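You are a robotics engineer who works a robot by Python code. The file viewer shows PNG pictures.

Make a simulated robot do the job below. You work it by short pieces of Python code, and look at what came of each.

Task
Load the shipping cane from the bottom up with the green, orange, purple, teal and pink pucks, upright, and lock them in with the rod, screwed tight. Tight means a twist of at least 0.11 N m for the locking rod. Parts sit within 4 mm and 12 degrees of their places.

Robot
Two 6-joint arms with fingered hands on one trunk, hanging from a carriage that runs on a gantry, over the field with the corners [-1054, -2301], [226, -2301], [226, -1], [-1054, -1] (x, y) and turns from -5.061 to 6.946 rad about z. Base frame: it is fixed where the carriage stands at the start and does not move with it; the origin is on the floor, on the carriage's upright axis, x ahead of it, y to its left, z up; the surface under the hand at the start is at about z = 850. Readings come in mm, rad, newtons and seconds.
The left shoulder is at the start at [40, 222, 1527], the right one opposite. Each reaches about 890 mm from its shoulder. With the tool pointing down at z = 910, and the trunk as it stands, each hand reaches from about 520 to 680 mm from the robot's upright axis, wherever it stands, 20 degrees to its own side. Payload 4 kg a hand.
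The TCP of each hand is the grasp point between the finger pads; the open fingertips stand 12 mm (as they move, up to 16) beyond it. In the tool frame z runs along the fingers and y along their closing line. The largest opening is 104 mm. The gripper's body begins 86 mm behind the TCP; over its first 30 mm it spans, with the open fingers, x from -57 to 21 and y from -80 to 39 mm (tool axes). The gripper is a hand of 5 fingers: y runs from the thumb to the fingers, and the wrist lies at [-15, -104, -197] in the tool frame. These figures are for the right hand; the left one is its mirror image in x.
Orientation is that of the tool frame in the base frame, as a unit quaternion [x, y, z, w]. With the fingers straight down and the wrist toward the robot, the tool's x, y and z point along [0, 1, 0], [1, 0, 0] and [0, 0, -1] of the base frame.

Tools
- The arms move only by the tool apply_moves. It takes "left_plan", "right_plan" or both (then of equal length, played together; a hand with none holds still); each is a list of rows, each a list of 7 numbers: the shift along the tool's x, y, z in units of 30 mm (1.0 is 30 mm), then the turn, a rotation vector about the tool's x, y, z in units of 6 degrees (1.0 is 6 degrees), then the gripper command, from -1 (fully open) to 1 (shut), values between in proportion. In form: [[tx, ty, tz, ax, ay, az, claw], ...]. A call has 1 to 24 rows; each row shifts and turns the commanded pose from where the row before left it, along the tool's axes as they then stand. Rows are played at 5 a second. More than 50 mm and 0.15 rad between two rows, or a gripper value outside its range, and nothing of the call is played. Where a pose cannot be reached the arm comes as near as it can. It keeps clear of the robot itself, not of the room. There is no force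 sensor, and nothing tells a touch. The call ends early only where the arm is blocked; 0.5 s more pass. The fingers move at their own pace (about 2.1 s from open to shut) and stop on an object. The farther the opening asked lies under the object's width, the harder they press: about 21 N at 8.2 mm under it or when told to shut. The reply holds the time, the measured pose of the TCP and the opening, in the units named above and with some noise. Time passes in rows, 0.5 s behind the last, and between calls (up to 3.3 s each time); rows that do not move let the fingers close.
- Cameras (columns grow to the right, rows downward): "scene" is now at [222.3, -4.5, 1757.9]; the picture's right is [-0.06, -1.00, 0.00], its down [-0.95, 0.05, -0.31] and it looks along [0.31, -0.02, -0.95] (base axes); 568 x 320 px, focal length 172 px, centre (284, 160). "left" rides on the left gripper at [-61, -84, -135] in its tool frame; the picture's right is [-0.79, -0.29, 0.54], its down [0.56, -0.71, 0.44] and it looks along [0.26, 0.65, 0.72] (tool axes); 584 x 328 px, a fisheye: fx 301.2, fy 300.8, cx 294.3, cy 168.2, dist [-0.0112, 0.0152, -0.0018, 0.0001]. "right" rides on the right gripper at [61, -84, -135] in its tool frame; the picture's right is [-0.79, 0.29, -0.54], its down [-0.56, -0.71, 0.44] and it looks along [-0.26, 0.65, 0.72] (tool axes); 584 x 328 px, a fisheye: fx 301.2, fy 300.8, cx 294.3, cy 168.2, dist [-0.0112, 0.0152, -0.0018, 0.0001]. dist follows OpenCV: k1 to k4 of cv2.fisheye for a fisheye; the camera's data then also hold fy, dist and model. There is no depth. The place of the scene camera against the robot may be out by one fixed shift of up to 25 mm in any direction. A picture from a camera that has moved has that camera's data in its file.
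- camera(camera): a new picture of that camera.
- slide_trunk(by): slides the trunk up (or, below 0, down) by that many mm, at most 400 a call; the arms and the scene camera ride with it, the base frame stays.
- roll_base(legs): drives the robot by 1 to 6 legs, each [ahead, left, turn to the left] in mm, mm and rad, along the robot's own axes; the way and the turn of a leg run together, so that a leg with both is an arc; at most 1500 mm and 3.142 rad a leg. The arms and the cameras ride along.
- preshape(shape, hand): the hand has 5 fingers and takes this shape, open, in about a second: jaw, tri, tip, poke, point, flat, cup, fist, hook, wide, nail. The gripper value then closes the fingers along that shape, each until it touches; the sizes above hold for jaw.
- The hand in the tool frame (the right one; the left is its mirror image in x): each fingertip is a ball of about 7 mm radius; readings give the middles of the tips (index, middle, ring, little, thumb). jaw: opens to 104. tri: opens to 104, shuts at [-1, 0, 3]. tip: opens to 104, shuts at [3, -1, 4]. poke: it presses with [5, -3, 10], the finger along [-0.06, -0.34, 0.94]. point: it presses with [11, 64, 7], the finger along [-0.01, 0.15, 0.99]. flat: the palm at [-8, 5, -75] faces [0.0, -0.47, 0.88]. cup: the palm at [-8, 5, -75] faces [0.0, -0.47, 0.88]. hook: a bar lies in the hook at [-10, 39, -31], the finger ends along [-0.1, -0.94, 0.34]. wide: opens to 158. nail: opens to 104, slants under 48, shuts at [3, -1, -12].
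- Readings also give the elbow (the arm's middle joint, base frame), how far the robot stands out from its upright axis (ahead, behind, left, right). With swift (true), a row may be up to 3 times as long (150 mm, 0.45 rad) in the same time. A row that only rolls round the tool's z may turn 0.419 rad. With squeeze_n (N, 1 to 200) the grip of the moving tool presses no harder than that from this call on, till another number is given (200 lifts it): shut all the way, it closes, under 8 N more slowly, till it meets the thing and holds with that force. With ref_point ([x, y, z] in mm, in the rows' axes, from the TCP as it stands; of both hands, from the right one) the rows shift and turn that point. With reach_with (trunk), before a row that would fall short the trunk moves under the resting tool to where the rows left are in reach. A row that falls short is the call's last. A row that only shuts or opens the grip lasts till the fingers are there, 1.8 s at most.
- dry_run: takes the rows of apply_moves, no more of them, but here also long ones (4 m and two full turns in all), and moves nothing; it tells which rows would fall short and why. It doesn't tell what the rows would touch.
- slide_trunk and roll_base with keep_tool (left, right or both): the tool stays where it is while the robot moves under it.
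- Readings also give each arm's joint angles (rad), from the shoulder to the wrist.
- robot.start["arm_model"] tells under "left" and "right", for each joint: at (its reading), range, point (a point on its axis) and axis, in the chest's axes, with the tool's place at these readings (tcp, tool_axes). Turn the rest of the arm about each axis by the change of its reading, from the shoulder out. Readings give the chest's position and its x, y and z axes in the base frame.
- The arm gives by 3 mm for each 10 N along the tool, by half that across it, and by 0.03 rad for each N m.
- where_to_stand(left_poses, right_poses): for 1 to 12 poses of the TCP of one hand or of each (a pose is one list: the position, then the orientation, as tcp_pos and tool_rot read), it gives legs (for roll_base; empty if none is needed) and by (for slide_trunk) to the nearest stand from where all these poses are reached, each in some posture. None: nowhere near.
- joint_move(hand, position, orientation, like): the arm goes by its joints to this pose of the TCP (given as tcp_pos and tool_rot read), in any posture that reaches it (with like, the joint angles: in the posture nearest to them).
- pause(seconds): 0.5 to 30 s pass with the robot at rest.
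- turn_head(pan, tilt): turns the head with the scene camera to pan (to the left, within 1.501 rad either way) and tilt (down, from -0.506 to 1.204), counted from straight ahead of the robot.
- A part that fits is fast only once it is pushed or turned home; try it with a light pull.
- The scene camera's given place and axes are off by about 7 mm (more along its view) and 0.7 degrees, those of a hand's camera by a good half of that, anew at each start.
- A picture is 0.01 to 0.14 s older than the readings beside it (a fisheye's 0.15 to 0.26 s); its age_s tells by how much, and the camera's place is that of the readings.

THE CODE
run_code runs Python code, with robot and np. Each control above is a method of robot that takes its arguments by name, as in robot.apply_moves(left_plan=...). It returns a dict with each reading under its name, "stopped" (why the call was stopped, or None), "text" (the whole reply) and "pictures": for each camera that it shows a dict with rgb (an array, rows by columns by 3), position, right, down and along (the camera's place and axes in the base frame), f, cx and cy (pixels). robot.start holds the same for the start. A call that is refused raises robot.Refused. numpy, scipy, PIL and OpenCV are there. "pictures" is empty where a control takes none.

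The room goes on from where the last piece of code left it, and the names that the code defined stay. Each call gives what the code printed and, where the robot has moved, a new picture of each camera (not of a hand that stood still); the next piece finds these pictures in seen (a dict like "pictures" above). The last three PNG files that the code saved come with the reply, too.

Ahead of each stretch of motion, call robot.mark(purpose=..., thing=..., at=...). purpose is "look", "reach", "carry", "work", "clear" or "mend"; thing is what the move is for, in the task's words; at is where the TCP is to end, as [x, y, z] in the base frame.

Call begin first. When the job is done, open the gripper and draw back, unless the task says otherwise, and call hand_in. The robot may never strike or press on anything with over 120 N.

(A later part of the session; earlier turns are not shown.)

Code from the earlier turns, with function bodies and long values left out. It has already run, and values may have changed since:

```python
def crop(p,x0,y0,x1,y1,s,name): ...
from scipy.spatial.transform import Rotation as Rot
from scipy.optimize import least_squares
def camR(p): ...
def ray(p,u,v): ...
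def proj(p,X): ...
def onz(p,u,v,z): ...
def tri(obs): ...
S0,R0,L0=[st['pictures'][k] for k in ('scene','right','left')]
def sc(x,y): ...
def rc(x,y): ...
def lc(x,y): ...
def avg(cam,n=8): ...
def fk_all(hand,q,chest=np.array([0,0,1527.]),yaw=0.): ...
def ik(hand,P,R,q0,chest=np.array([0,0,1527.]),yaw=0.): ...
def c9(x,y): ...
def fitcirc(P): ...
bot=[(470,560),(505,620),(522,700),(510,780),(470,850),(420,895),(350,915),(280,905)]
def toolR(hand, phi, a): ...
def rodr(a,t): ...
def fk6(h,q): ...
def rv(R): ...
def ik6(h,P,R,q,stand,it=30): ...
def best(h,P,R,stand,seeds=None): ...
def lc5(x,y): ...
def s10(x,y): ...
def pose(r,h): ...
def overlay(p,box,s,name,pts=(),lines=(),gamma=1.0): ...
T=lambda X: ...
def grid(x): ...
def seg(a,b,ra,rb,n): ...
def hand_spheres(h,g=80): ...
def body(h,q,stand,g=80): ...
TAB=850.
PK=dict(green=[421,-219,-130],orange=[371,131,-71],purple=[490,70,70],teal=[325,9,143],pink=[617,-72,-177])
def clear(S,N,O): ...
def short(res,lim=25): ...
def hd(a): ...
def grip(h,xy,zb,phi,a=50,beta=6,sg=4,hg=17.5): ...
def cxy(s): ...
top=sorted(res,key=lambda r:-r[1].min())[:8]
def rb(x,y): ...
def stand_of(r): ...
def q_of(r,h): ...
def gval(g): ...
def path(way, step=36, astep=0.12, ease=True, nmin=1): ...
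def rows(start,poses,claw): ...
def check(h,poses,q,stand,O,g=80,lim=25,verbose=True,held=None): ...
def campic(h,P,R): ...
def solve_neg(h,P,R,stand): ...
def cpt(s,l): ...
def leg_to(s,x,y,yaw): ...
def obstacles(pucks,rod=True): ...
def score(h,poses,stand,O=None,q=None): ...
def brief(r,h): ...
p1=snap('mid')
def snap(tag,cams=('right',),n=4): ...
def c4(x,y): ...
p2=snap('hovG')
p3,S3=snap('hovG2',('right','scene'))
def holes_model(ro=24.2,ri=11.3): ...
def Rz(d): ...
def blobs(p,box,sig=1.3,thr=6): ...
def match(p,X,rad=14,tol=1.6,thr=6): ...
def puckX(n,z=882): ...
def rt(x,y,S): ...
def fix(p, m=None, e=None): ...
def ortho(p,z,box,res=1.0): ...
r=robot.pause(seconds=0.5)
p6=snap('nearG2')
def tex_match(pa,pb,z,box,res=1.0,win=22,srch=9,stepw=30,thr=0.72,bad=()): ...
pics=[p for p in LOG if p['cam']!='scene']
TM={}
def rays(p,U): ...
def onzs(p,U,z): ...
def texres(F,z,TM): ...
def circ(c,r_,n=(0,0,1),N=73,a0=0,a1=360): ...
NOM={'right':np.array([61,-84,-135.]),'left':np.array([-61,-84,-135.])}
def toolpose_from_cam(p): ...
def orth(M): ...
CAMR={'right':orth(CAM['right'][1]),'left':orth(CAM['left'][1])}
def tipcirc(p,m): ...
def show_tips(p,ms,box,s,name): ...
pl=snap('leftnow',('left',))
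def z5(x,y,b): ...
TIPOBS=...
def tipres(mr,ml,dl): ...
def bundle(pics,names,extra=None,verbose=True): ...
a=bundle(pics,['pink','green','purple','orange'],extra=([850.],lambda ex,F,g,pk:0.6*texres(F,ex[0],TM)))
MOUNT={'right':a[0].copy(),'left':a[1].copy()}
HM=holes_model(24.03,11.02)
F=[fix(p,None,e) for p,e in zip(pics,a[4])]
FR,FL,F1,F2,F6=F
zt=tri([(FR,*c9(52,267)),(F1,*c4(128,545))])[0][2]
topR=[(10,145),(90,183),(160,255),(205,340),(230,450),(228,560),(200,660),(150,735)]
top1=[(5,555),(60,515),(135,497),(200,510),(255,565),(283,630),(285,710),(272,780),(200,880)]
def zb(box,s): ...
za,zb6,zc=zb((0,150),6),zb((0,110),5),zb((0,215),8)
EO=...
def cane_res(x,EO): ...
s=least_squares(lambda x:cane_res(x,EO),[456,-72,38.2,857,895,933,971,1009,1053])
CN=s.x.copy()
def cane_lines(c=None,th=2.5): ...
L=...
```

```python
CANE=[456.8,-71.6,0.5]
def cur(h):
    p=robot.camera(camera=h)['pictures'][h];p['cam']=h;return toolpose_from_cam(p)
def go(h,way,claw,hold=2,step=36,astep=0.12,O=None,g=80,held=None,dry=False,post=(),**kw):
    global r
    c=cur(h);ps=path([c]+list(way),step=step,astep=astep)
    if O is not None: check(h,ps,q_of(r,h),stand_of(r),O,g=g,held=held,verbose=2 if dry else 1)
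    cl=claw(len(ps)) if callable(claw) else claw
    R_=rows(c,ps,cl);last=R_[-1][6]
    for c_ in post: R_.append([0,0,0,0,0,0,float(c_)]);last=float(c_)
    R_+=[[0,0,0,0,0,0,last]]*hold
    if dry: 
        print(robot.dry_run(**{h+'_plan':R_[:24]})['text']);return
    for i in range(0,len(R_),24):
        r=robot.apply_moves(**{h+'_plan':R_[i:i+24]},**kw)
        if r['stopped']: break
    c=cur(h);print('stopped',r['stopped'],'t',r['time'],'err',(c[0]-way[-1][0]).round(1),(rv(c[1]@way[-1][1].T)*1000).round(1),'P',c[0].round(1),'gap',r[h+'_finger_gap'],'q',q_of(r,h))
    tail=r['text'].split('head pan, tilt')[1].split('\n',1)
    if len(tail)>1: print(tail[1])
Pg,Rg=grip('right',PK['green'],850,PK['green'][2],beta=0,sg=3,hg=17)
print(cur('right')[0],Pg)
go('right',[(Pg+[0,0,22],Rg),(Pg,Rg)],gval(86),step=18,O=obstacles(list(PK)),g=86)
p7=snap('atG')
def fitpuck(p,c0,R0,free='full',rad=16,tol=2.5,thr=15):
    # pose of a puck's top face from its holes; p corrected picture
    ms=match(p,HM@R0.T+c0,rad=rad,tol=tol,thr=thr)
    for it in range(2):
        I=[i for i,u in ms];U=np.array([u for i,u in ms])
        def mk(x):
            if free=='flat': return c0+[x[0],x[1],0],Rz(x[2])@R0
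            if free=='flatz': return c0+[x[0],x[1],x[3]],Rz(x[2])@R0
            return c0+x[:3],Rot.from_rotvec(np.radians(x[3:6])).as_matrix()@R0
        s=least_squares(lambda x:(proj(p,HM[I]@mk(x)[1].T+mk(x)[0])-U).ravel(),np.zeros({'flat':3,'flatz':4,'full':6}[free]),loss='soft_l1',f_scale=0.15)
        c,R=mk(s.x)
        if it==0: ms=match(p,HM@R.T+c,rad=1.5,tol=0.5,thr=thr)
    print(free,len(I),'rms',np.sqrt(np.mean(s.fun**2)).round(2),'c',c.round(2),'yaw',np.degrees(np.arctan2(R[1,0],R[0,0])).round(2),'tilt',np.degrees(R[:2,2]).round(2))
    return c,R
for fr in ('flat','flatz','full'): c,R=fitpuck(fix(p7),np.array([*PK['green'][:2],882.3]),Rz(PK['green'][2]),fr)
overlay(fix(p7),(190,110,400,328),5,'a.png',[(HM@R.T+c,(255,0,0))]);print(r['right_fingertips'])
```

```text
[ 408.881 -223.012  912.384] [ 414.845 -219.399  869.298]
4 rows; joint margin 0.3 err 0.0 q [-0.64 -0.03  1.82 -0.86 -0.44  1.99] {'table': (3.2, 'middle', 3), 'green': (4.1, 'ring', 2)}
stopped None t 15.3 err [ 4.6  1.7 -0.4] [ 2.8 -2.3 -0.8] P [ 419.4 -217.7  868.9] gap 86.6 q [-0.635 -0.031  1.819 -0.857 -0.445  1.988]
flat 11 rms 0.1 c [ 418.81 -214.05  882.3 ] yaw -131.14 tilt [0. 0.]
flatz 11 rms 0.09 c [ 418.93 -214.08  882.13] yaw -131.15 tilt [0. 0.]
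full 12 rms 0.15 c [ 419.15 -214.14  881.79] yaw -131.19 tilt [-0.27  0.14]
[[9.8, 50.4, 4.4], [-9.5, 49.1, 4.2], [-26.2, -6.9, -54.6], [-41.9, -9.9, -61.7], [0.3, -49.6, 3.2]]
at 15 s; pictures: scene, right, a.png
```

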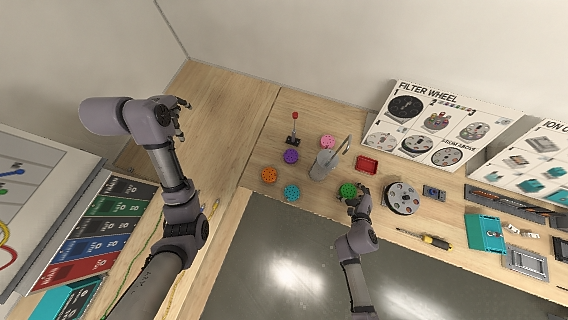

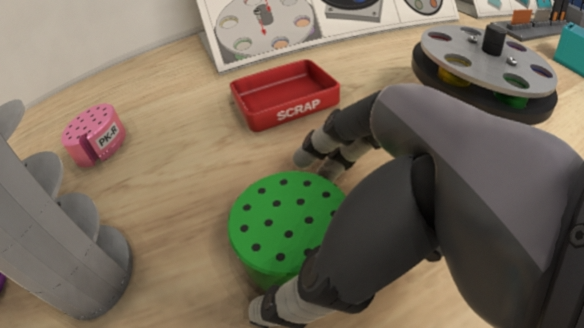

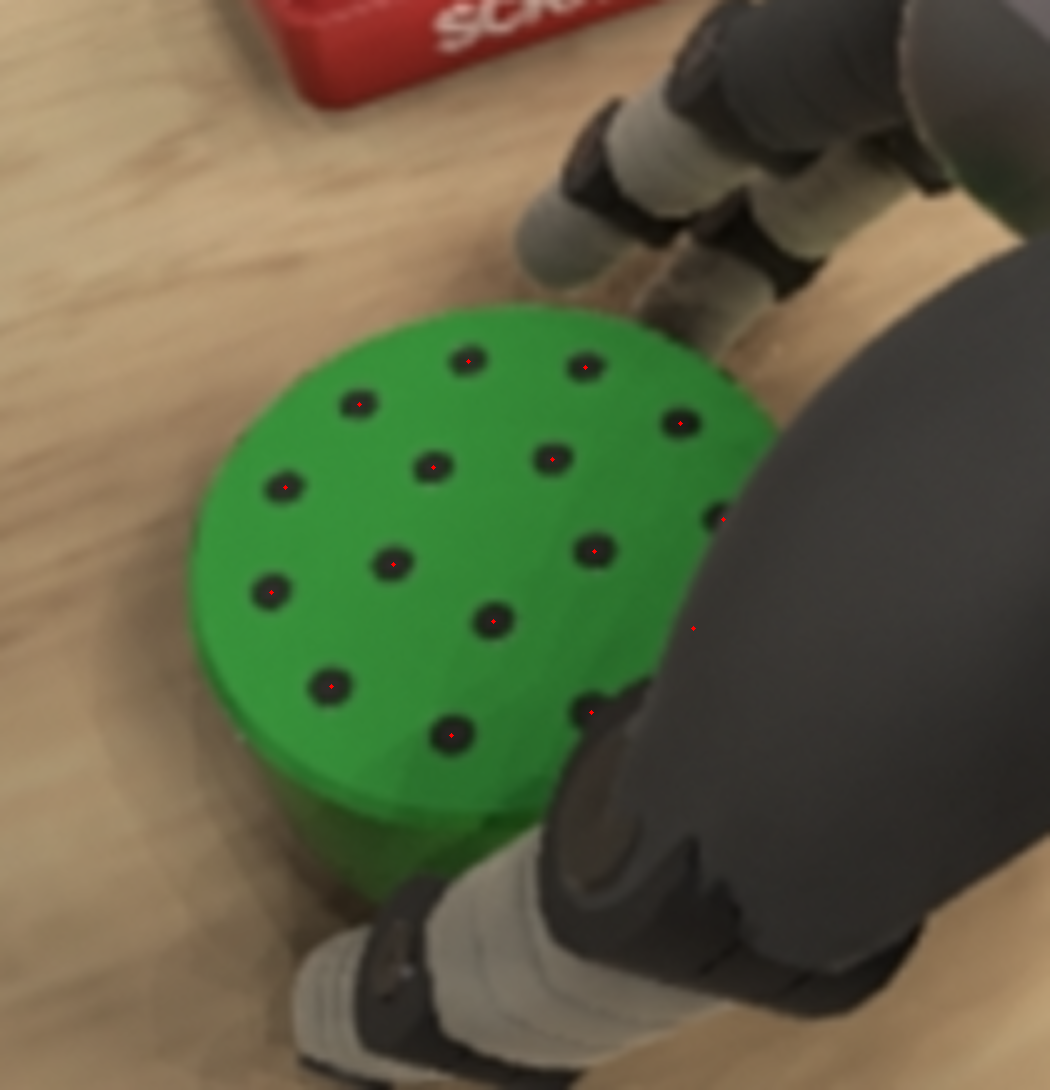

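```python
for p in (p6,p7):
    rd=p['read'];P,R=pose(rd,'right');s=stand_of(rd);pf,Rf,_,_=fk6('right',q_of(rd,'right'));C=rodr([0,0,1],s[3]);Pc,Rc=toolpose_from_cam(p)
    print('read',P,'fk',C@pf+s[:3],'cam',Pc,(rv(R@Rg.T)*1000).round(1),(rv(C@Rf@Rg.T)*1000).round(1),(rv(Rc@Rg.T)*1000).round(1),s)
    m=match(p,puckX('pink'),rad=12);X=onzs(fix(p),np.array([u for i,u in m if i<11]),882.3);print('pink',fitcirc(X))
Pc,Rc=cur('right');print('puck centre in tool',Rc.T@(c-[0,0,15.3]-Pc))
```

```text
read [ 410.7 -223.6  911.9] fk [ 409.184 -222.725  912.03 ] cam [ 408.881 -223.012  912.384] [ -2.7   3.7 -88. ] [ -0.2   2.9 -88.5] [ -0.8   3.5 -88.7] [   6.     -82.2   1407.2      0.414]
pink (array([611.422, -72.167]), np.float64(24.010652068393213))
read [ 418.8 -219.   869.7] fk [ 418.043 -219.268  869.474] cam [ 419.439 -217.744  868.914] [-3.7 -4.1  1.1] [ 0.1 -2.8  0.1] [ 2.8 -2.3 -0.8] [   6.     -82.2   1407.2      0.414]
pink (array([613.391, -70.699]), np.float64(24.096601621469464))
puck centre in tool [ 0.375 -2.581  3.488]
at 15 s; pictures: none, as the robot has not moved
```

```python
def fkpose(rd,h):
    s=stand_of(rd);pf,Rf,_,_=fk6(h,q_of(rd,h));C=rodr([0,0,1],s[3]);return C@pf+s[:3],C@Rf
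def cur(h,rd=None):
    rd=rd or r;Pf,Rf=fkpose(rd,h);P,R=pose(rd,h)
    return 0.7*Pf+0.3*P,orth(0.7*Rf+0.3*R)
def campose(p,m=None,e=None):
    # camera from the arm's readings rather than from the picture's own data
    h=p['cam'];P,R=cur(h,p['read']);q=dict(p);q['position']=P+R@NOM[h];q['right'],q['down'],q['along']=(R@CAMR[h]).T
    return fix(q,m,e)
d=np.array([-1.9,-2.6,-1.4])/30
r=robot.apply_moves(right_plan=[[*d,0,0,0,gval(76)],[0,0,0,0,0,0,gval(76)],[0,0,0,0,0,0,1.0],[0,0,0,0,0,0,1.0]]);brief(r,'right');print(r['right_fingertips'])
p8=snap('gripG')
c,R=fitpuck(campose(p8),np.array([*PK['green'][:2],882.3]),Rz(PK['green'][2]),'full')
Pc,Rc=cur('right');print('puck centre in tool',Rc.T@(c-R[:,2]*15.3-Pc))
```

```text
None t 17.3 right [415.5, -218.9, 868.4] [0.854, 0.392, 0.312, -0.141] gap 58.1 q [-0.642, -0.035, 0.0, 1.817, -0.874, -0.438, 2.002] stand [   6.     -82.2   1407.2      0.414]
[[9.7, 35.4, 4.5], [-10.5, 36.8, 3.9], [-25.5, -6.9, -59.5], [-41.7, -10.6, -64.4], [-0.3, -39.9, 2.6]]
full 13 rms 0.16 c [ 417.2  -214.73  882.65] yaw -131.34 tilt [-0.23  0.07]
puck centre in tool [ 2.639 -0.909  3.868]
at 17 s; pictures: scene, right
```

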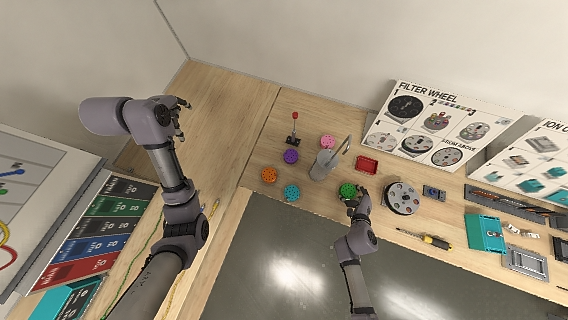

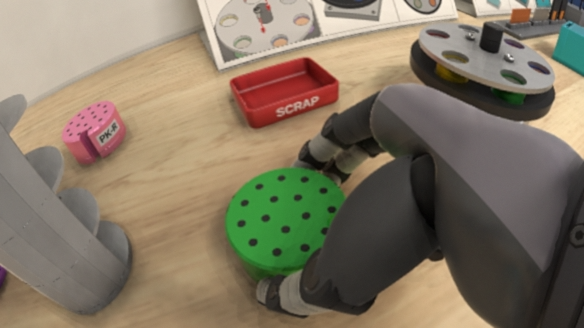

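```python
ZS=[855.5,894.2,933.0,971.8,1010.5];PH=32.3
HANDLE={'handle':(431,-72,6,1320),'hook':(405,-72,28,1320,1250)}
def obstacles(pucks,rod=True,cane=True):
    O={n:(PK[n][0],PK[n][1],33.5,882.3) for n in pucks}
    if cane: O['cane']=(CANE[0],CANE[1],38,1053)
    O.update(HANDLE)
    O['tube']=(571,86,9,970);O['plate']=(571,86,34,857)
    if rod: O['rod']=(571,86,4,1100);O['knob']=(571,86,13,1100,1070)
    O['tray']=(598,-250,52,874);O['wheel']=(478,-440,72,900)
    return O
def inhand(h,c,R,rd=None):
    P,Rt=cur(h,rd);return Rt.T@(c-R[:,2]*PH-P),Rt.T@R   # bottom middle, axes
def hold_at(ih,xy,zb,phi):
    R=Rz(phi)@ih[1].T;return np.array([xy[0],xy[1],zb])-R@ih[0],R
def heldof(ih): return (ih[0]+ih[1][:,2]*16,ih[1][:,2])
IH=inhand('right',c,R)
O=obstacles(['orange','purple','teal','pink'])
def ride(PR,s0,s1):
    C=rodr([0,0,1],s1[3]-s0[3]);return C@(PR[0]-np.array(s0[:3]))+np.array(s1[:3]),C@PR[1]
s0=stand_of(r);L0_=hold_at(IH,PK['green'],895,-131)
def wayG(s1):
    return [ride(L0_,s0,s1),hold_at(IH,[520,-160],900,-60),hold_at(IH,cpt(84,-10),897,-5),hold_at(IH,cpt(74,28),890,0.5),hold_at(IH,cpt(72,28),858,0.5),hold_at(IH,cpt(22,0),858,0.5)]
res=[]
for x in (30,60,90,120):
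  for y in (-90,-120,-150,-180):
    for yaw in (0.41,0.5,0.6,0.7):
        s1=[x,y,1407.2,yaw];w=wayG(s1);ps=[w[0]]+path(w);res.append((s1,score('right',ps,s1,O),(w[0][0]).round()))
for t in sorted(res,key=lambda t:-min(t[1][0],0.6-t[1][1]))[:10]: print(t)
```

```text
([30, -150, 1407.2, 0.7], (np.float64(0.3), np.float64(0.25), 64), array([ 462., -166.,  913.]))
([30, -180, 1407.2, 0.6], (np.float64(0.3), np.float64(0.27), 57), array([ 458., -239.,  913.]))
([30, -180, 1407.2, 0.7], (np.float64(0.3), np.float64(0.21), 65), array([ 462., -196.,  913.]))
([60, -150, 1407.2, 0.7], (np.float64(0.27), np.float64(0.24), 68), array([ 492., -166.,  913.]))
([60, -180, 1407.2, 0.6], (np.float64(0.27), np.float64(0.2), 59), array([ 488., -239.,  913.]))
([60, -180, 1407.2, 0.7], (np.float64(0.27), np.float64(0.2), 68), array([ 492., -196.,  913.]))
([30, -150, 1407.2, 0.6], (np.float64(0.26), np.float64(0.23), 53), array([ 458., -209.,  913.]))
([60, -180, 1407.2, 0.5], (np.float64(0.26), np.float64(0.25), 51), array([ 480., -282.,  913.]))
([30, -150, 1407.2, 0.5], (np.float64(0.25), np.float64(0.34), 47), array([ 450., -252.,  913.]))
([60, -150, 1407.2, 0.6], (np.float64(0.25), np.float64(0.19), 56), array([ 488., -209.,  913.]))
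at 17 s; pictures: none, as the robot has not moved
```

```python
robot.mark(purpose='carry',thing='green puck',at=[484,-72,877])
go('right',[L0_],1.0,step=20,hold=1)
p9=snap('liftG')
def remeasure(p,ih):
    h=p['cam'];P,R=cur(h,p['read']);Rp=R@ih[1];c,Rp=fitpuck(campose(p),P+R@ih[0]+Rp[:,2]*PH,Rp,'full',rad=10)
    n=inhand(h,c,Rp,p['read']);print('in hand',n[0].round(2),'change',(n[0]-ih[0]).round(2),np.degrees(rv(R@n[1]@ih[1].T@R.T)).round(2));return n
IH2=remeasure(p9,IH);print(r['right_fingertips'])
```

```text
stopped None t 18.6 err [ 0.6 -1.2 -0.4] [-0.6 -1.8 -6.7] P [ 416.5 -220.9  912.8] gap 55.6 q [-0.674 -0.072  2.012 -0.672 -0.548  1.737]
full 12 rms 0.14 c [ 418.24 -217.05  926.88] yaw -131.39 tilt [-0.63 -0.04]
in hand [-8.43 -0.96 16.74] change [-0.14 -0.06 -0.16] [ 0.07 -0.52 -0.  ]
[[9.7, 35.4, 4.5], [-9.9, 35.3, 4.2], [-26.9, -5.4, -65.4], [-43.5, -7.0, -70.3], [-0.3, -39.9, 2.6]]
at 19 s; pictures: scene, right
```

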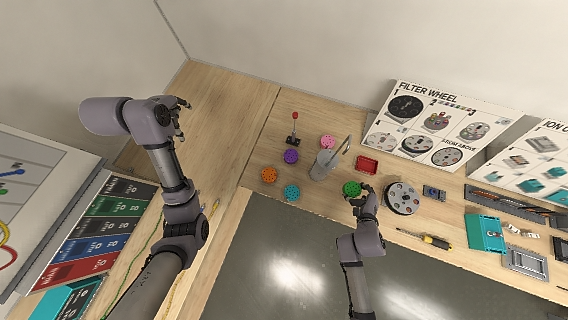

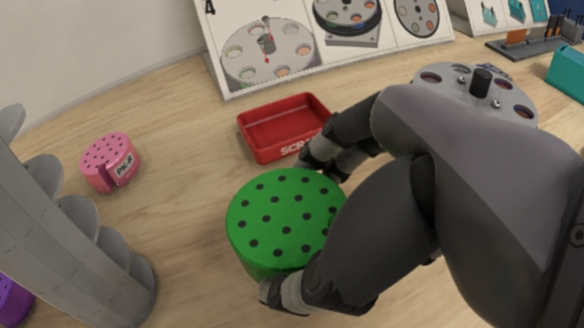

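```python
IH=IH2;s1=[50,-160,1407.2,0.62]
r=robot.roll_base(legs=[leg_to(stand_of(r),50,-160,0.62)]);brief(r,'right');print(r['text'].split('\n')[-1])
w=[hold_at(IH,[522,-165],900,-65),hold_at(IH,cpt(88,-15),898,-10),hold_at(IH,cpt(80,28),890,0.5)]
go('right',w,1.0,O=O,g=60,held=heldof(IH),dry=True)
```

```text
None t 20.0 right [480.7, -209.5, 913.6] [0.808, 0.479, 0.295, -0.175] gap 55.3 q [-0.674, -0.068, 0.0, 2.014, -0.661, -0.545, 1.726] stand [  48.8  -158.2  1407.6     0.62]
head pan, tilt: [-0.056, 1.251]
0 [ 483. -208.  914.] [-0.67 -0.03  2.03 -0.57 -0.54  1.64] 0.34 0.09
1 [ 489. -205.  915.] [-0.66  0.04  2.05 -0.38 -0.53  1.47] 0.31 0.19
2 [ 496. -201.  916.] [-0.64  0.13  2.07 -0.18 -0.54  1.31] 0.3 0.19
3 [ 502. -196.  917.] [-0.62  0.21  2.08  0.   -0.55  1.16] 0.29 0.19
4 [ 508. -191.  917.] [-0.6   0.29  2.08  0.19 -0.56  1.01] 0.28 0.19
5 [ 513. -185.  918.] [-0.57  0.37  2.07  0.38 -0.58  0.86] 0.29 0.19
6 [ 518. -179.  918.] [-0.53  0.45  2.06  0.57 -0.6   0.71] 0.3 0.19
7 [ 522. -173.  918.] [-0.48  0.51  2.04  0.76 -0.64  0.55] 0.33 0.19
8 [ 526. -166.  918.] [-0.42  0.55  2.    0.93 -0.7   0.39] 0.36 0.17
9 [ 530. -159.  918.] [-0.35  0.58  1.95  1.08 -0.78  0.23] 0.41 0.16
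10 [ 534. -152.  918.] [-0.27  0.58  1.89  1.2  -0.89  0.09] 0.47 0.14
11 [ 538. -144.  918.] [-0.18  0.57  1.82  1.27 -1.01 -0.04] 0.54 0.13
12 [ 542. -135.  918.] [-0.09  0.54  1.75  1.31 -1.14 -0.15] 0.62 0.13
13 [ 545. -125.  918.] [ 0.01  0.5   1.66  1.32 -1.27 -0.25] 0.7 0.13
14 [ 547. -113.  917.] [ 0.1   0.44  1.57  1.31 -1.4  -0.35] 0.6 0.13
15 [ 549. -100.  917.] [ 0.2   0.39  1.48  1.27 -1.52 -0.44] 0.48 0.12
16 [549. -84. 916.] [ 0.3   0.32  1.37  1.22 -1.63 -0.54] 0.38 0.11
17 [544. -57. 911.] [ 0.4   0.23  1.24  1.12 -1.71 -0.64] 0.3 0.13
18 [541. -42. 908.] [ 0.45  0.19  1.16  1.07 -1.74 -0.7 ] 0.27 0.08
19 rows; joint margin 0.27 err 0.0 q [ 0.45  0.19  1.16  1.07 -1.74 -0.7 ] {'board': (9.2, 'housing', 16), 'pink': (13.8, 'PUCK', 17), 'cane': (13.0, 'PUCK', 17)}
every row is in reach
right fingertips at the last pose, as now bent (base frame): [[531.0, -5.0, 910.0], [545.0, -5.0, 898.0], [604.0, -44.0, 942.0], [619.0, -46.0, 935.0], [540.0, -79.0, 906.0]]
at 20 s; pictures: scene, right, left
```

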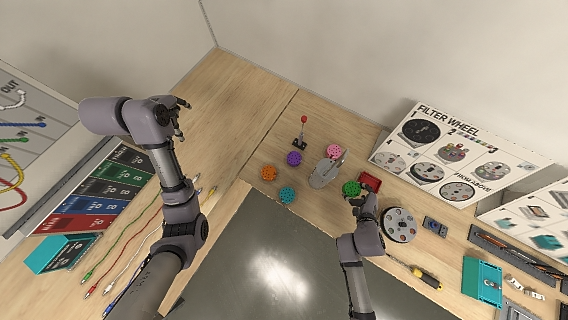

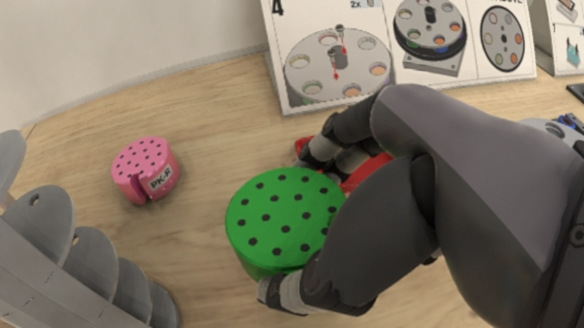

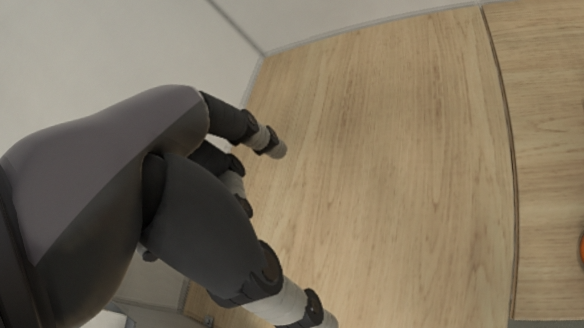

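```python
def z4(x,y): return (x/4-.5,100+y/4-.5)
print('board bl',tri([(FR,174.5,227.5),(F1,*z4(918,386)),(F2,*z4(862,196))]))
print('board tl',tri([(FR,274,82),(S0,325,78.5),(S3,399,79.5)]))
print('left edge', [onzs(F1,[[237.5,0]],z).round() for z in (1000,1050,1100)],[onzs(FR,[[224,152]],z).round() for z in (950,1000,1050)])
S4=snap('s4',('scene',))
def draw_body(p,h,rd,box,s,name,g=60):
    S,N=body(h,q_of(rd,h),stand_of(rd),g)
    overlay(p,box,s,name,lines=[(circ(x[:3],x[3],x[:3]-p['position']),(0,255,255)) for x,n in zip(S,N) if n in('housing','forearm','link','cam','palm')])
draw_body(S4,'right',r,(310,170,420,300),8,'a.png')
for w in ([hold_at(IH,[520,-160],915,-80),hold_at(IH,cpt(86,-5),930,-38),hold_at(IH,cpt(82,30),915,-8),hold_at(IH,cpt(78,30),892,0.5)],
          [hold_at(IH,[520,-160],925,-70),hold_at(IH,cpt(86,-10),950,-25),hold_at(IH,cpt(80,30),925,0.5),hold_at(IH,cpt(78,30),892,0.5)]):
    check('right',path([cur('right')]+w),q_of(r,'right'),stand_of(r),O,g=60,held=heldof(IH),lim=45)
```

```text
board bl (array([ 664.998, -227.842,  851.335]), [array([-0.806, -0.481]), array([ 0.892, -0.18 ]), array([0.244, 0.037])])
board tl (array([ 821.484, -228.829, 1116.984]), [array([ 3.175, -2.084]), array([-0.197,  0.357]), array([-0.818,  0.892])])
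left edge [array([[1134., -246., 1000.]]), array([[ 967., -236., 1050.]]), array([[ 801., -226., 1100.]])] [array([[ 792., -231.,  950.]]), array([[ 755., -229., 1000.]]), array([[ 719., -226., 1050.]])]
19 rows; joint margin 0.25 err 0.0 q [ 0.45  0.18  1.17  1.07 -1.74 -0.69] {'table': (42.0, 'PUCK', 18), 'board': (29.0, 'housing', 17), 'pink': (20.3, 'PUCK', 18), 'cane': (12.1, 'PUCK', 18), 'tray': (38.2, 'middle', 1)}
20 rows; joint margin 0.23 err 0.0 q [ 0.45  0.18  1.17  1.07 -1.74 -0.69] {'table': (42.0, 'PUCK', 19), 'board': (29.7, 'housing', 19), 'pink': (20.3, 'PUCK', 19), 'cane': (12.1, 'PUCK', 19), 'tray': (39.5, 'middle', 1)}
at 20 s; pictures: a.png
```

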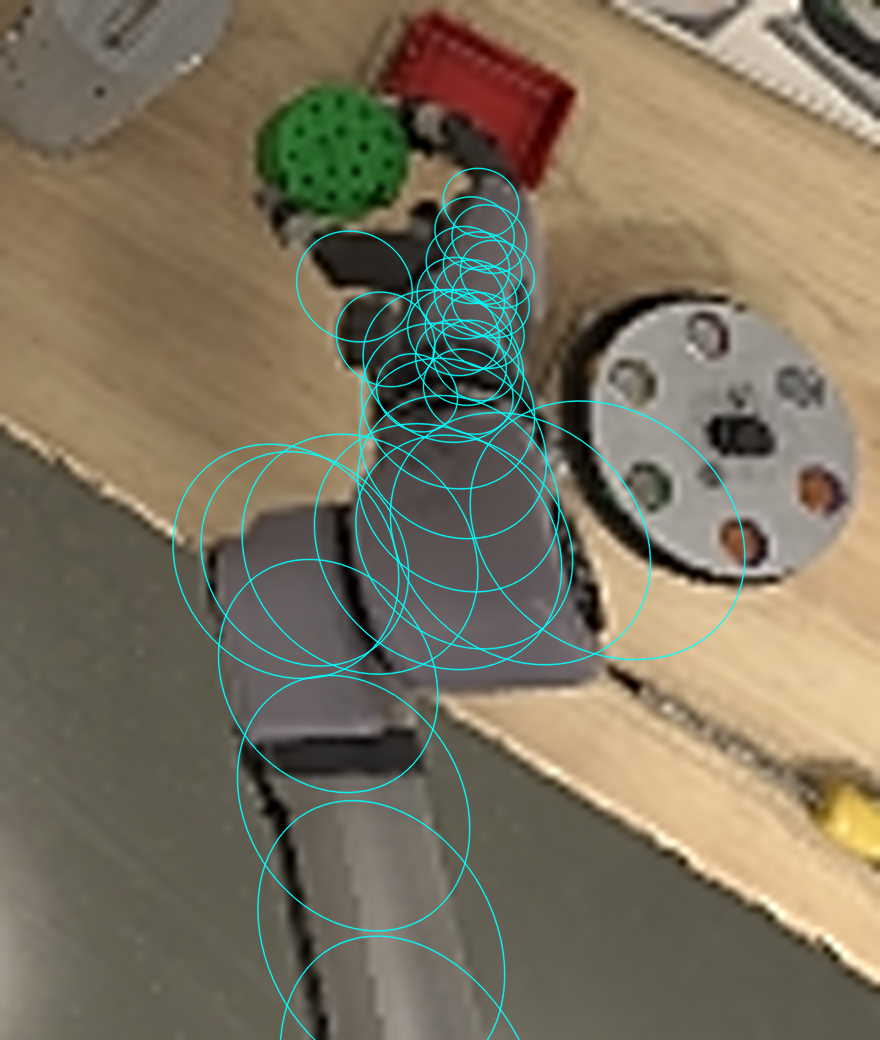

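```python
def body(h,q,stand,g=80):
    stand=np.array(stand,float);C=rodr([0,0,1],stand[3]);p,R,P,A=fk6(h,q)
    p=C@p+stand[:3];R=C@R;P=P@C.T+stand[:3];A=A@C.T
    S,N=hand_spheres(h,g);S=np.c_[S[:,:3]@R.T+p,S[:,3]];N=list(N)
    out=A[4]*(1 if h=='right' else -1);w=P[4];ra=R@[0,.602,.798]
    ex=seg(w-ra*28,w+ra*30,46,42,3)+seg(w-out*35,w-out*62,40,40,2);N+=['housing']*5
    ex+=seg(w-out*62,P[3],38,38,6)+seg(P[3],P[2],45,50,3);N+=['forearm']*9
    ex+=seg(P[2],P[1],50,50,6);N+=['upper']*6
    return np.r_[S,np.array(ex)],N
def clear(S,N,O):
    res={}
    d=S[:,2]-S[:,3]-TAB;i=d.argmin();res['table']=(round(d[i],1),N[i])
    d=865-S[:,0]-S[:,3];i=d.argmin();res['wall']=(round(d[i],1),N[i])
    dx=(664+(np.minimum(S[:,2],1125)-850)*0.5-S[:,0])*0.89;dy=S[:,1]+226
    d=np.where((dx<0)&(dy<0),np.maximum(dx,dy),np.hypot(np.maximum(dx,0),np.maximum(dy,0)));d=np.where(S[:,2]>1125,np.hypot(np.maximum(d,0),S[:,2]-1125),d)-S[:,3];i=d.argmin();res['board']=(round(d[i],1),N[i])
    for n,o in O.items():
        dr=np.hypot(S[:,0]-o[0],S[:,1]-o[1])-o[2];dz=S[:,2]-o[3]
        if len(o)>4: dz=np.maximum(dz,o[4]-S[:,2])
        d=np.where((dr<0)&(dz<0),np.maximum(dr,dz),np.hypot(np.maximum(dr,0),np.maximum(dz,0)))-S[:,3];i=d.argmin();res[n]=(round(d[i],1),N[i])
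    return res
w=[hold_at(IH,[520,-160],912,-80),hold_at(IH,cpt(86,-5),920,-38),hold_at(IH,cpt(82,30),908,-8),hold_at(IH,cpt(76,32),880,0.5)]
ps=path([cur('right')]+w);check('right',ps,q_of(r,'right'),stand_of(r),O,g=60,held=heldof(IH),lim=45)
check('right',path([w[-1],hold_at(IH,cpt(72,32),857.7,0.5),hold_at(IH,cpt(22,0),857.7,0.5)],step=8),ik6('right',*w[-1],[0.45,0.18,1.17,1.07,-1.74,-0.69],stand_of(r))[0],stand_of(r),O,g=60,lim=45)
go('right',w,1.0)
p10=snap('front1');IH2=remeasure(p10,IH)
overlay(campose(p10),(40,60,380,328),4,'a.png',lines=cane_lines());
```

```text
19 rows; joint margin 0.26 err 0.0 q [ 0.45  0.17  1.12  1.05 -1.72 -0.72] {'table': (30.0, 'PUCK', 18), 'purple': (42.6, 'index', 18), 'pink': (11.3, 'little', 18), 'cane': (11.1, 'PUCK', 18), 'tray': (37.9, 'middle', 1)}
12 rows; joint margin 0.3 err 0.0 q [ 0.24  0.19  1.37  1.08 -1.71 -0.68] {'table': (9.6, 'middle', 3), 'purple': (36.3, 'index', 4), 'pink': (-3.8, 'little', 2), 'cane': (-3.8, 'index', 11), 'handle': (43.6, 'index', 11)}
stopped None t 24.3 err [-2.6 -0.3 -0.3] [-1.4  1.8  5. ] P [534.1 -38.1 898. ] gap 55.0 q [ 0.447  0.169  1.134  1.049 -1.723 -0.721]
full 11 rms 0.1 c [529.86 -38.91 912.13] yaw -0.19 tilt [0.91 0.76]
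in hand [-7.96 -0.97 17.01] change [ 0.47 -0.01  0.27] [-0.69  0.8  -0.97]
at 24 s; pictures: scene, right, a.png
```

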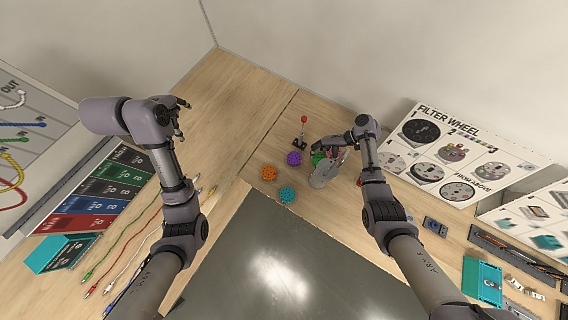

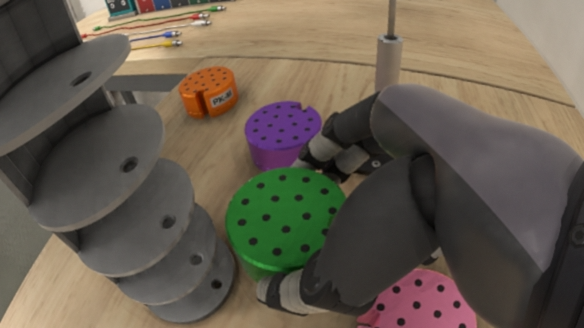

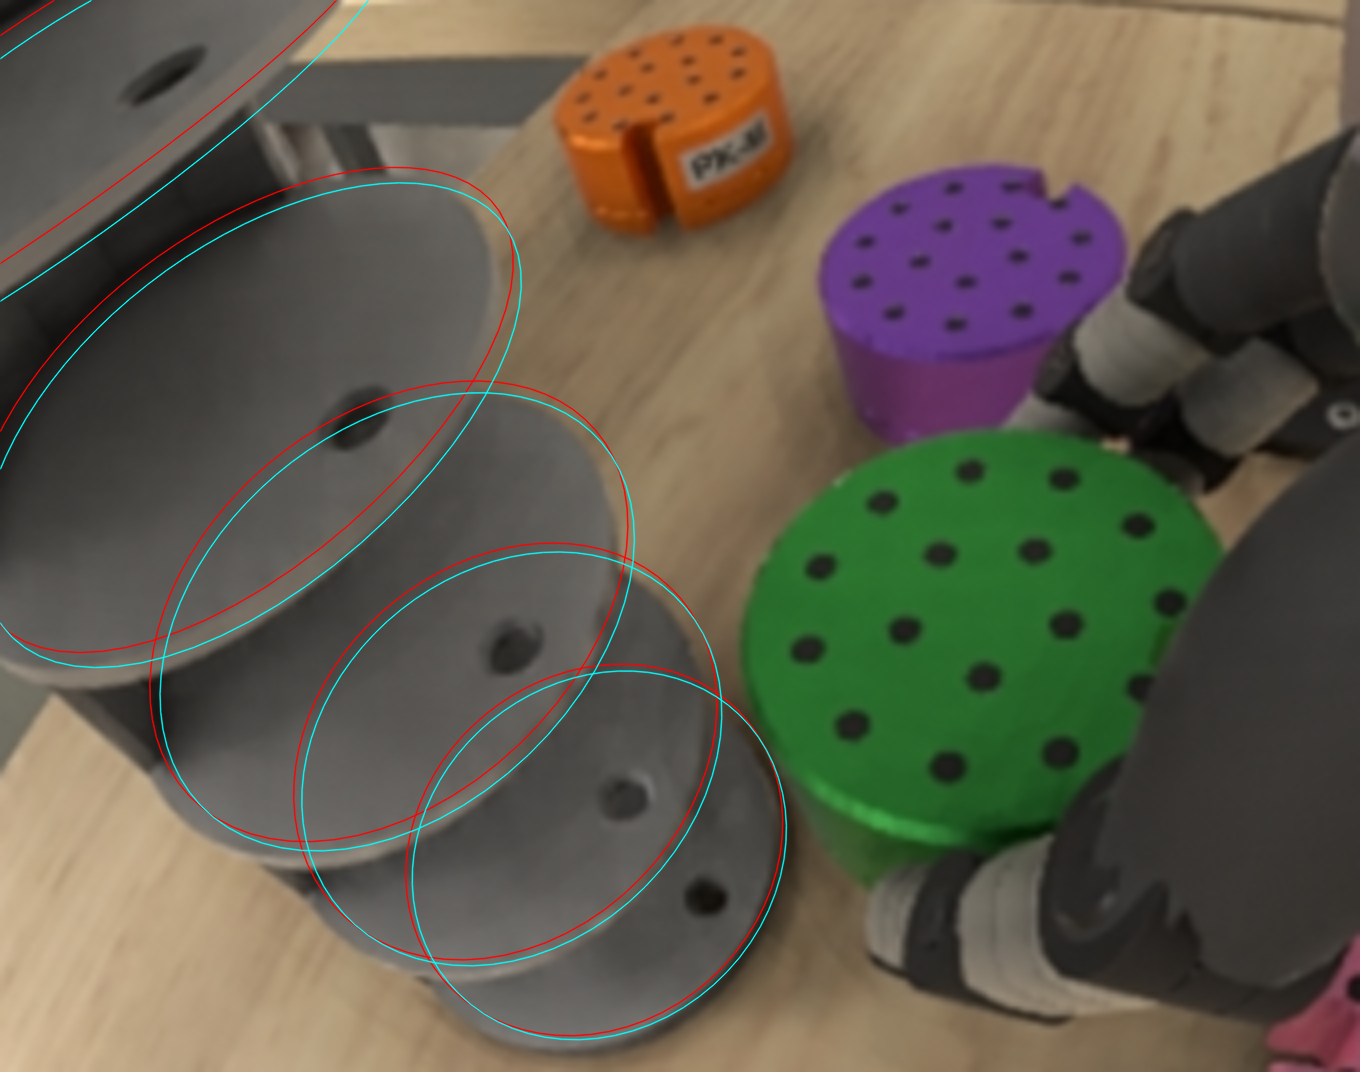

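```python
def enh(p,box,s,name,lo=30,hi=150,pts=(),lines=(),grid=0):
    q=dict(p);q['rgbf']=((p['rgbf']-lo)*255./(hi-lo)).clip(0,255);im=overlay(q,box,s,name,pts,lines);return im
enh(p10,(0,20,180,240),6,'a.png');enh(p10,(90,150,250,328),7,'b.png');
```

```text
at 24 s; pictures: a.png, b.png
```

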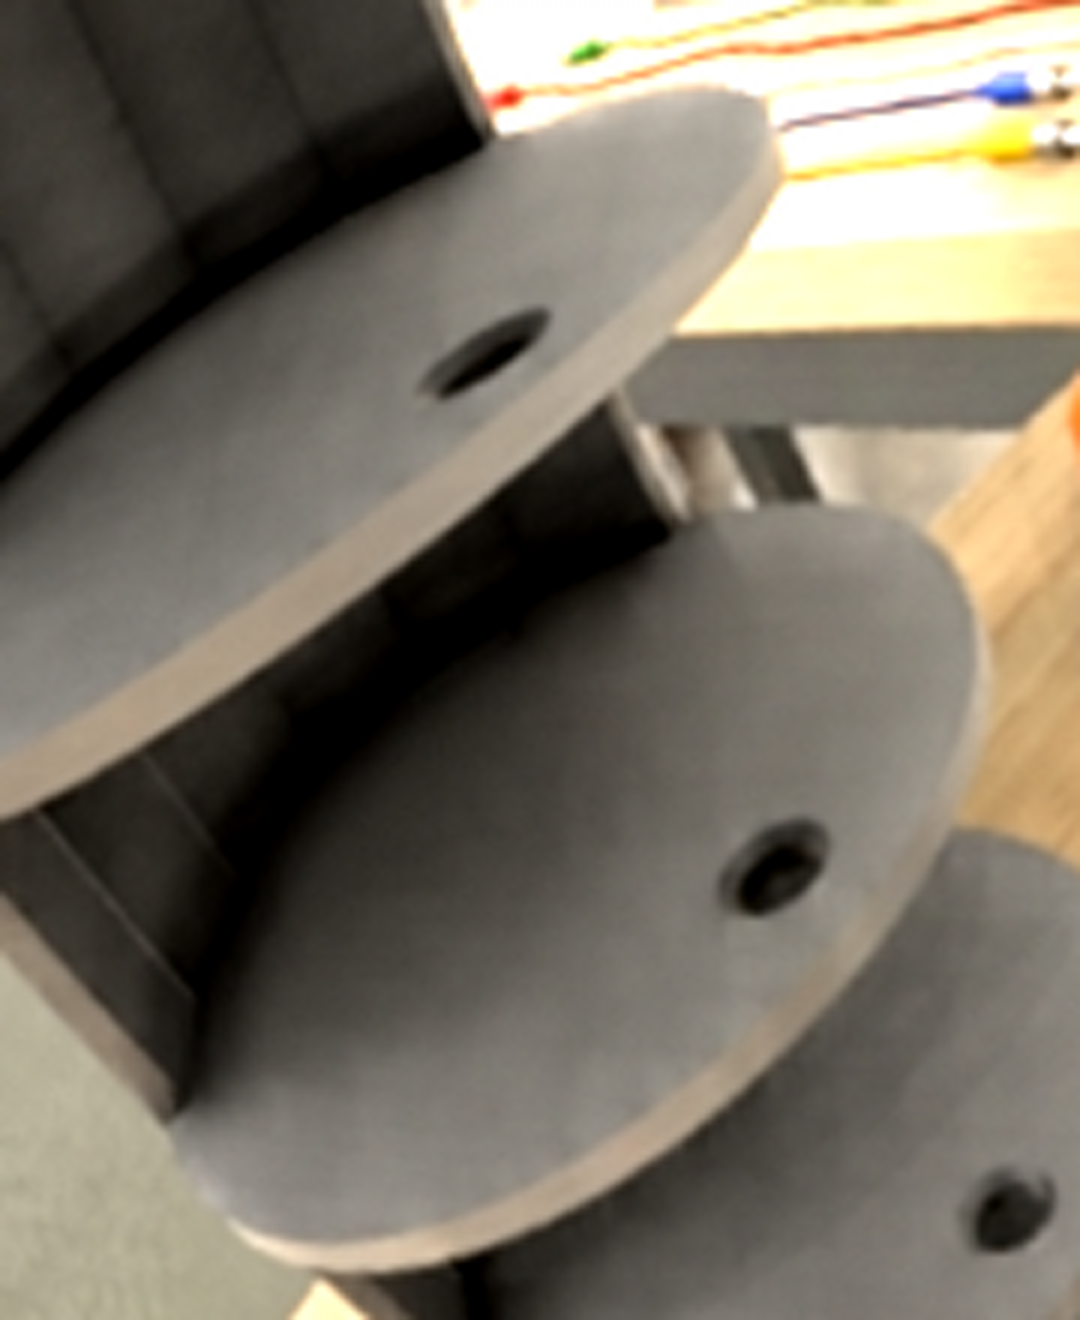

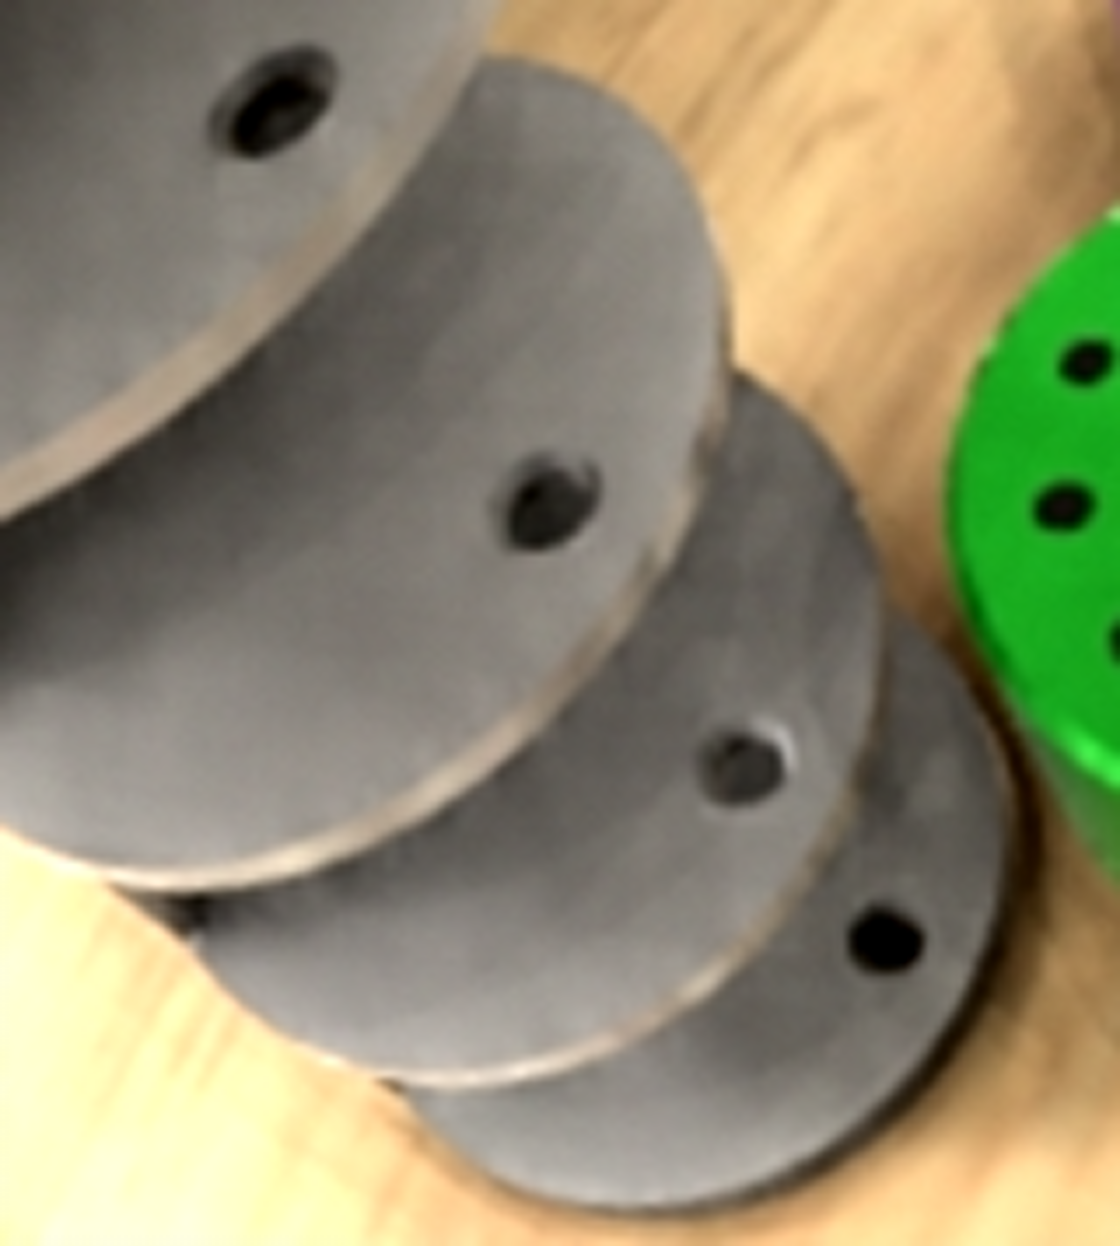

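```python
A6,B7=zb((0,20),6),zb((90,150),7)
EO2=[(p10,4,0,A6([(560,119),(700,88),(760,110),(745,180),(600,332),(400,492),(200,637),(10,752)])),
(p10,4,1,A6([(778,185),(690,318),(590,412),(400,567),(200,712),(20,818)])),
(p10,3,0,A6([(750,507),(860,507),(940,555),(972,640),(945,790),(850,935),(700,1080),(550,1180),(400,1237),(300,1240),(200,1185)])),
(p10,3,1,A6([(992,690),(935,860),(830,1000),(700,1128),(550,1222),(400,1270)])),
(p10,2,0,B7([(510,57),(610,92),(685,180),(715,330),(600,620),(450,768),(300,850),(170,870)])),
(p10,2,1,B7([(690,530),(600,668),(450,803),(300,877),(190,894)])),
(p10,1,0,B7([(770,392),(840,475),(878,600),(800,875),(690,990),(560,1055),(450,1070),(280,1027),(220,978)])),
(p10,1,1,B7([(800,905),(690,1012),(560,1076),(450,1089)])),
(p10,0,0,B7([(940,655),(995,750),(1005,850),(960,1000),(860,1120),(740,1188),(620,1205),(500,1178),(440,1130)]))]
EO1=[({id(F2):p2,id(F6):p6,id(F1):p1,id(FR):pics[0]}[id(p)],k,0,U) for p,k,U in EO]
HO=[(p10,4,A6([(481,354)])[0]),(p10,3,A6([(773,865)])[0]),(p10,2,B7([(546,499)])[0]),(p10,1,B7([(742,760)])[0]),(p10,0,B7([(884,936)])[0]),(pics[0],5,np.array(c9(52,267))),(p1,5,np.array(c4(128,545)))]
def rebase(p):
    # blend the picture's own camera data with the arm's readings
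    if p.get('rebased'): return p
    h=p['cam'];P,R=cur(h,p['read']);Pc,Rc=toolpose_from_cam(p);P=0.75*P+0.25*Pc;R=orth(0.75*R+0.25*Rc)
    p['position']=P+R@NOM[h];p['right'],p['down'],p['along']=(R@CAMR[h]).T;p['rebased']=True;p['tool']=(P,R);return p
def see_pucks(p,names):
    p['obs']={}
    for n in names:
        U=proj(fix(p),[PK[n][0],PK[n][1],882.3])[0]
        if -10<U[0]<594 and -10<U[1]<338:
            m=match(fix(p),puckX(n,882.3),rad=7,tol=1.0,thr=10)
            if len(m)>=4: p['obs'][n]=m
    print(p['tag'],{k:len(v) for k,v in p['obs'].items()})
for p in (pics[0],pics[1],p6,p7,p9,p10): rebase(p);p['sig']=(0.6,1.5)
see_pucks(p7,['pink','green']);see_pucks(p9,['pink']);see_pucks(p10,['pink','orange','purple'])
pics=pics[:5]+[p7,p9,p10]
def zk(x,k): return x[3]+x[4]*k if k<5 else x[6]
def caneres(x,F,EOs,HOs):
    idx={id(p):i for i,p in enumerate(pics)};out=[]
    for p,k,b,U in EOs:
        f=F[idx[id(p)]];z=zk(x,k)-b*x[5];X=onzs(f,U,z);d=X[:,:2]-x[:2];n=d/np.linalg.norm(d,axis=1)[:,None]
        Xc=np.c_[x[:2]+n*x[2],X[:,2]];t=proj(f,Xc+np.c_[-n[:,1],n[:,0],0*n[:,0]]*.5)-proj(f,Xc);t/=np.linalg.norm(t,axis=1)[:,None];e=proj(f,Xc)-U
        out.append((e[:,0]*t[:,1]-e[:,1]*t[:,0])/0.6)
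    for p,k,u in HOs:
        out.append((proj(F[idx[id(p)]],np.r_[x[:2]+hd(x[8])[:2]*x[7],zk(x,k)])[0]-u)/0.4)
    d=np.concatenate(out);return d/(1+(d/2)**2)**0.25
x0=[456.8,-71.6,38,855.5,38.8,2.5,1053,28.5,0.5,850]
a=bundle(pics,['pink','green','purple','orange'],extra=(x0,lambda ex,F,g,pk:np.r_[0.4*texres(F,ex[9],TM),caneres(ex,F,EO1+EO2,HO)]))
```

```text
atG {'pink': 16, 'green': 13}
liftG {'pink': 16}
front1 {'pink': 8, 'orange': 16, 'purple': 16}
rms 0.3072431768684936 mountR [ -0.6  -0.8   1.2 -10.3  -2.4   5.3] [0.4 0.5 0.7 0.9 1.3 1.3] 
mountL [ 4.8  0.2  0.3 -4.8  1.5  2.7] [0.7 0.6 1.  1.8 1.8 1.7] 
g [882.816  24.071  11.043   1.605] [0.78  0.048 0.034 0.786]
pink [ 613.2  -72.8 -177.3] [0.5 0.4 0.1]
green [ 418.6 -216.6 -131. ] [0.4 0.4 0.1]
purple [487.7  67.4  69.8] [0.5 0.4 0.2]
orange [370.4 128.4 -70.7] [0.6 0.5 0.2]
E [[ -0.8   0.    0.9  -1.1   0.4  -0.7]
 [ -0.2  -0.3  -0.5   0.1   1.    0.3]
 [  2.8  -0.    5.1 -15.8  11.8  19.8]
 [  4.9  -0.1   5.4 -20.3   7.9  19.1]
 [  0.7   0.3   0.6   0.8   0.    0.8]
 [  0.2  -0.3   0.1   0.2  -0.4   1.1]
 [ -0.1  -0.2  -0.5  -0.7   1.    0.2]
 [  0.1   0.4  -0.7   0.3   1.4  -2.8]]
extra [ 457.8   -72.55   37.14  855.19   39.1     3.08 1053.71   27.23    2.31  849.85] [0.4  0.33 0.12 0.82 0.09 0.1  0.76 0.19 0.26 0.81]
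tips [-0.7  0.  -0.7  0.4  1.2  0.4  0.3 -0.7 -1.   0.9  0.4]
at 24 s; pictures: none, as the robot has not moved
```

```python
MOUNT={'right':a[0].copy(),'left':a[1].copy()};HM=holes_model(24.05,11.03)
for n,v in zip(['pink','green','purple','orange'],a[3]): PK[n]=list(v)
CX=a[5].copy();F=[fix(p,None,e) for p,e in zip(pics,a[4])];F10=F[-1];ZT=a[2][0]
for pt,k in (((497,135),4),((683,518),3),((172,1125),3),((480,145),4),((665,535),3),((180,1100),3),((330,215),4),((195,285),4),((70,392),4),((520,610),3),((200,1040),3)):
    X=onzs(F10,A6([pt]),zk(CX,k))[0][:2]-CX[:2];print(pt,np.hypot(*X).round(1),np.degrees(np.arctan2(X[1],X[0])).round(1))
def cane_lines(x=None):
    x=CX if x is None else x;L=[]
    for k in range(6):
        z=zk(x,k);L+=[(circ([x[0],x[1],z],x[2]),(255,0,0)),(circ([x[0],x[1],z-(x[5] if 0<k<5 else 5.5)],x[2]),(0,255,255)),(circ([*(x[:2]+hd(x[8])[:2]*x[7]),z],3.5),(255,255,0))]
    return L
def puck_lines(c,R,Rp=33.5,h=PH,col=(0,0,255)):
    T=lambda X:np.array(X)@R.T+c
    return [(T(circ([0,0,0],Rp)),col),(T(circ([0,0,-h],Rp)),col),(T([[33.2,4.3,-h],[33.2,4.3,0],[23,4.3,0],[23,-4.3,0],[33.2,-4.3,0],[33.2,-4.3,-h]]),col)]
L=puck_lines(np.array([*PK['orange'][:2],ZT]),Rz(PK['orange'][2]))+puck_lines(np.array([*PK['purple'][:2],ZT]),Rz(PK['purple'][2]))
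overlay(F10,(170,55,330,180),8,'a.png',lines=L,gamma=0.8)
enh(F10,(0,20,250,328),4,'b.png',lines=cane_lines());
```

```text
(497, 135) 38.6 116.9
(683, 518) 38.8 116.3
(172, 1125) 37.0 -113.1
(480, 145) 37.6 118.8
(665, 535) 36.6 118.2
(180, 1100) 35.8 -116.4
(330, 215) 39.9 142.0
(195, 285) 47.1 160.3
(70, 392) 42.9 178.9
(520, 610) 34.7 142.9
(200, 1040) 33.5 -125.5
at 24 s; pictures: a.png, b.png
```

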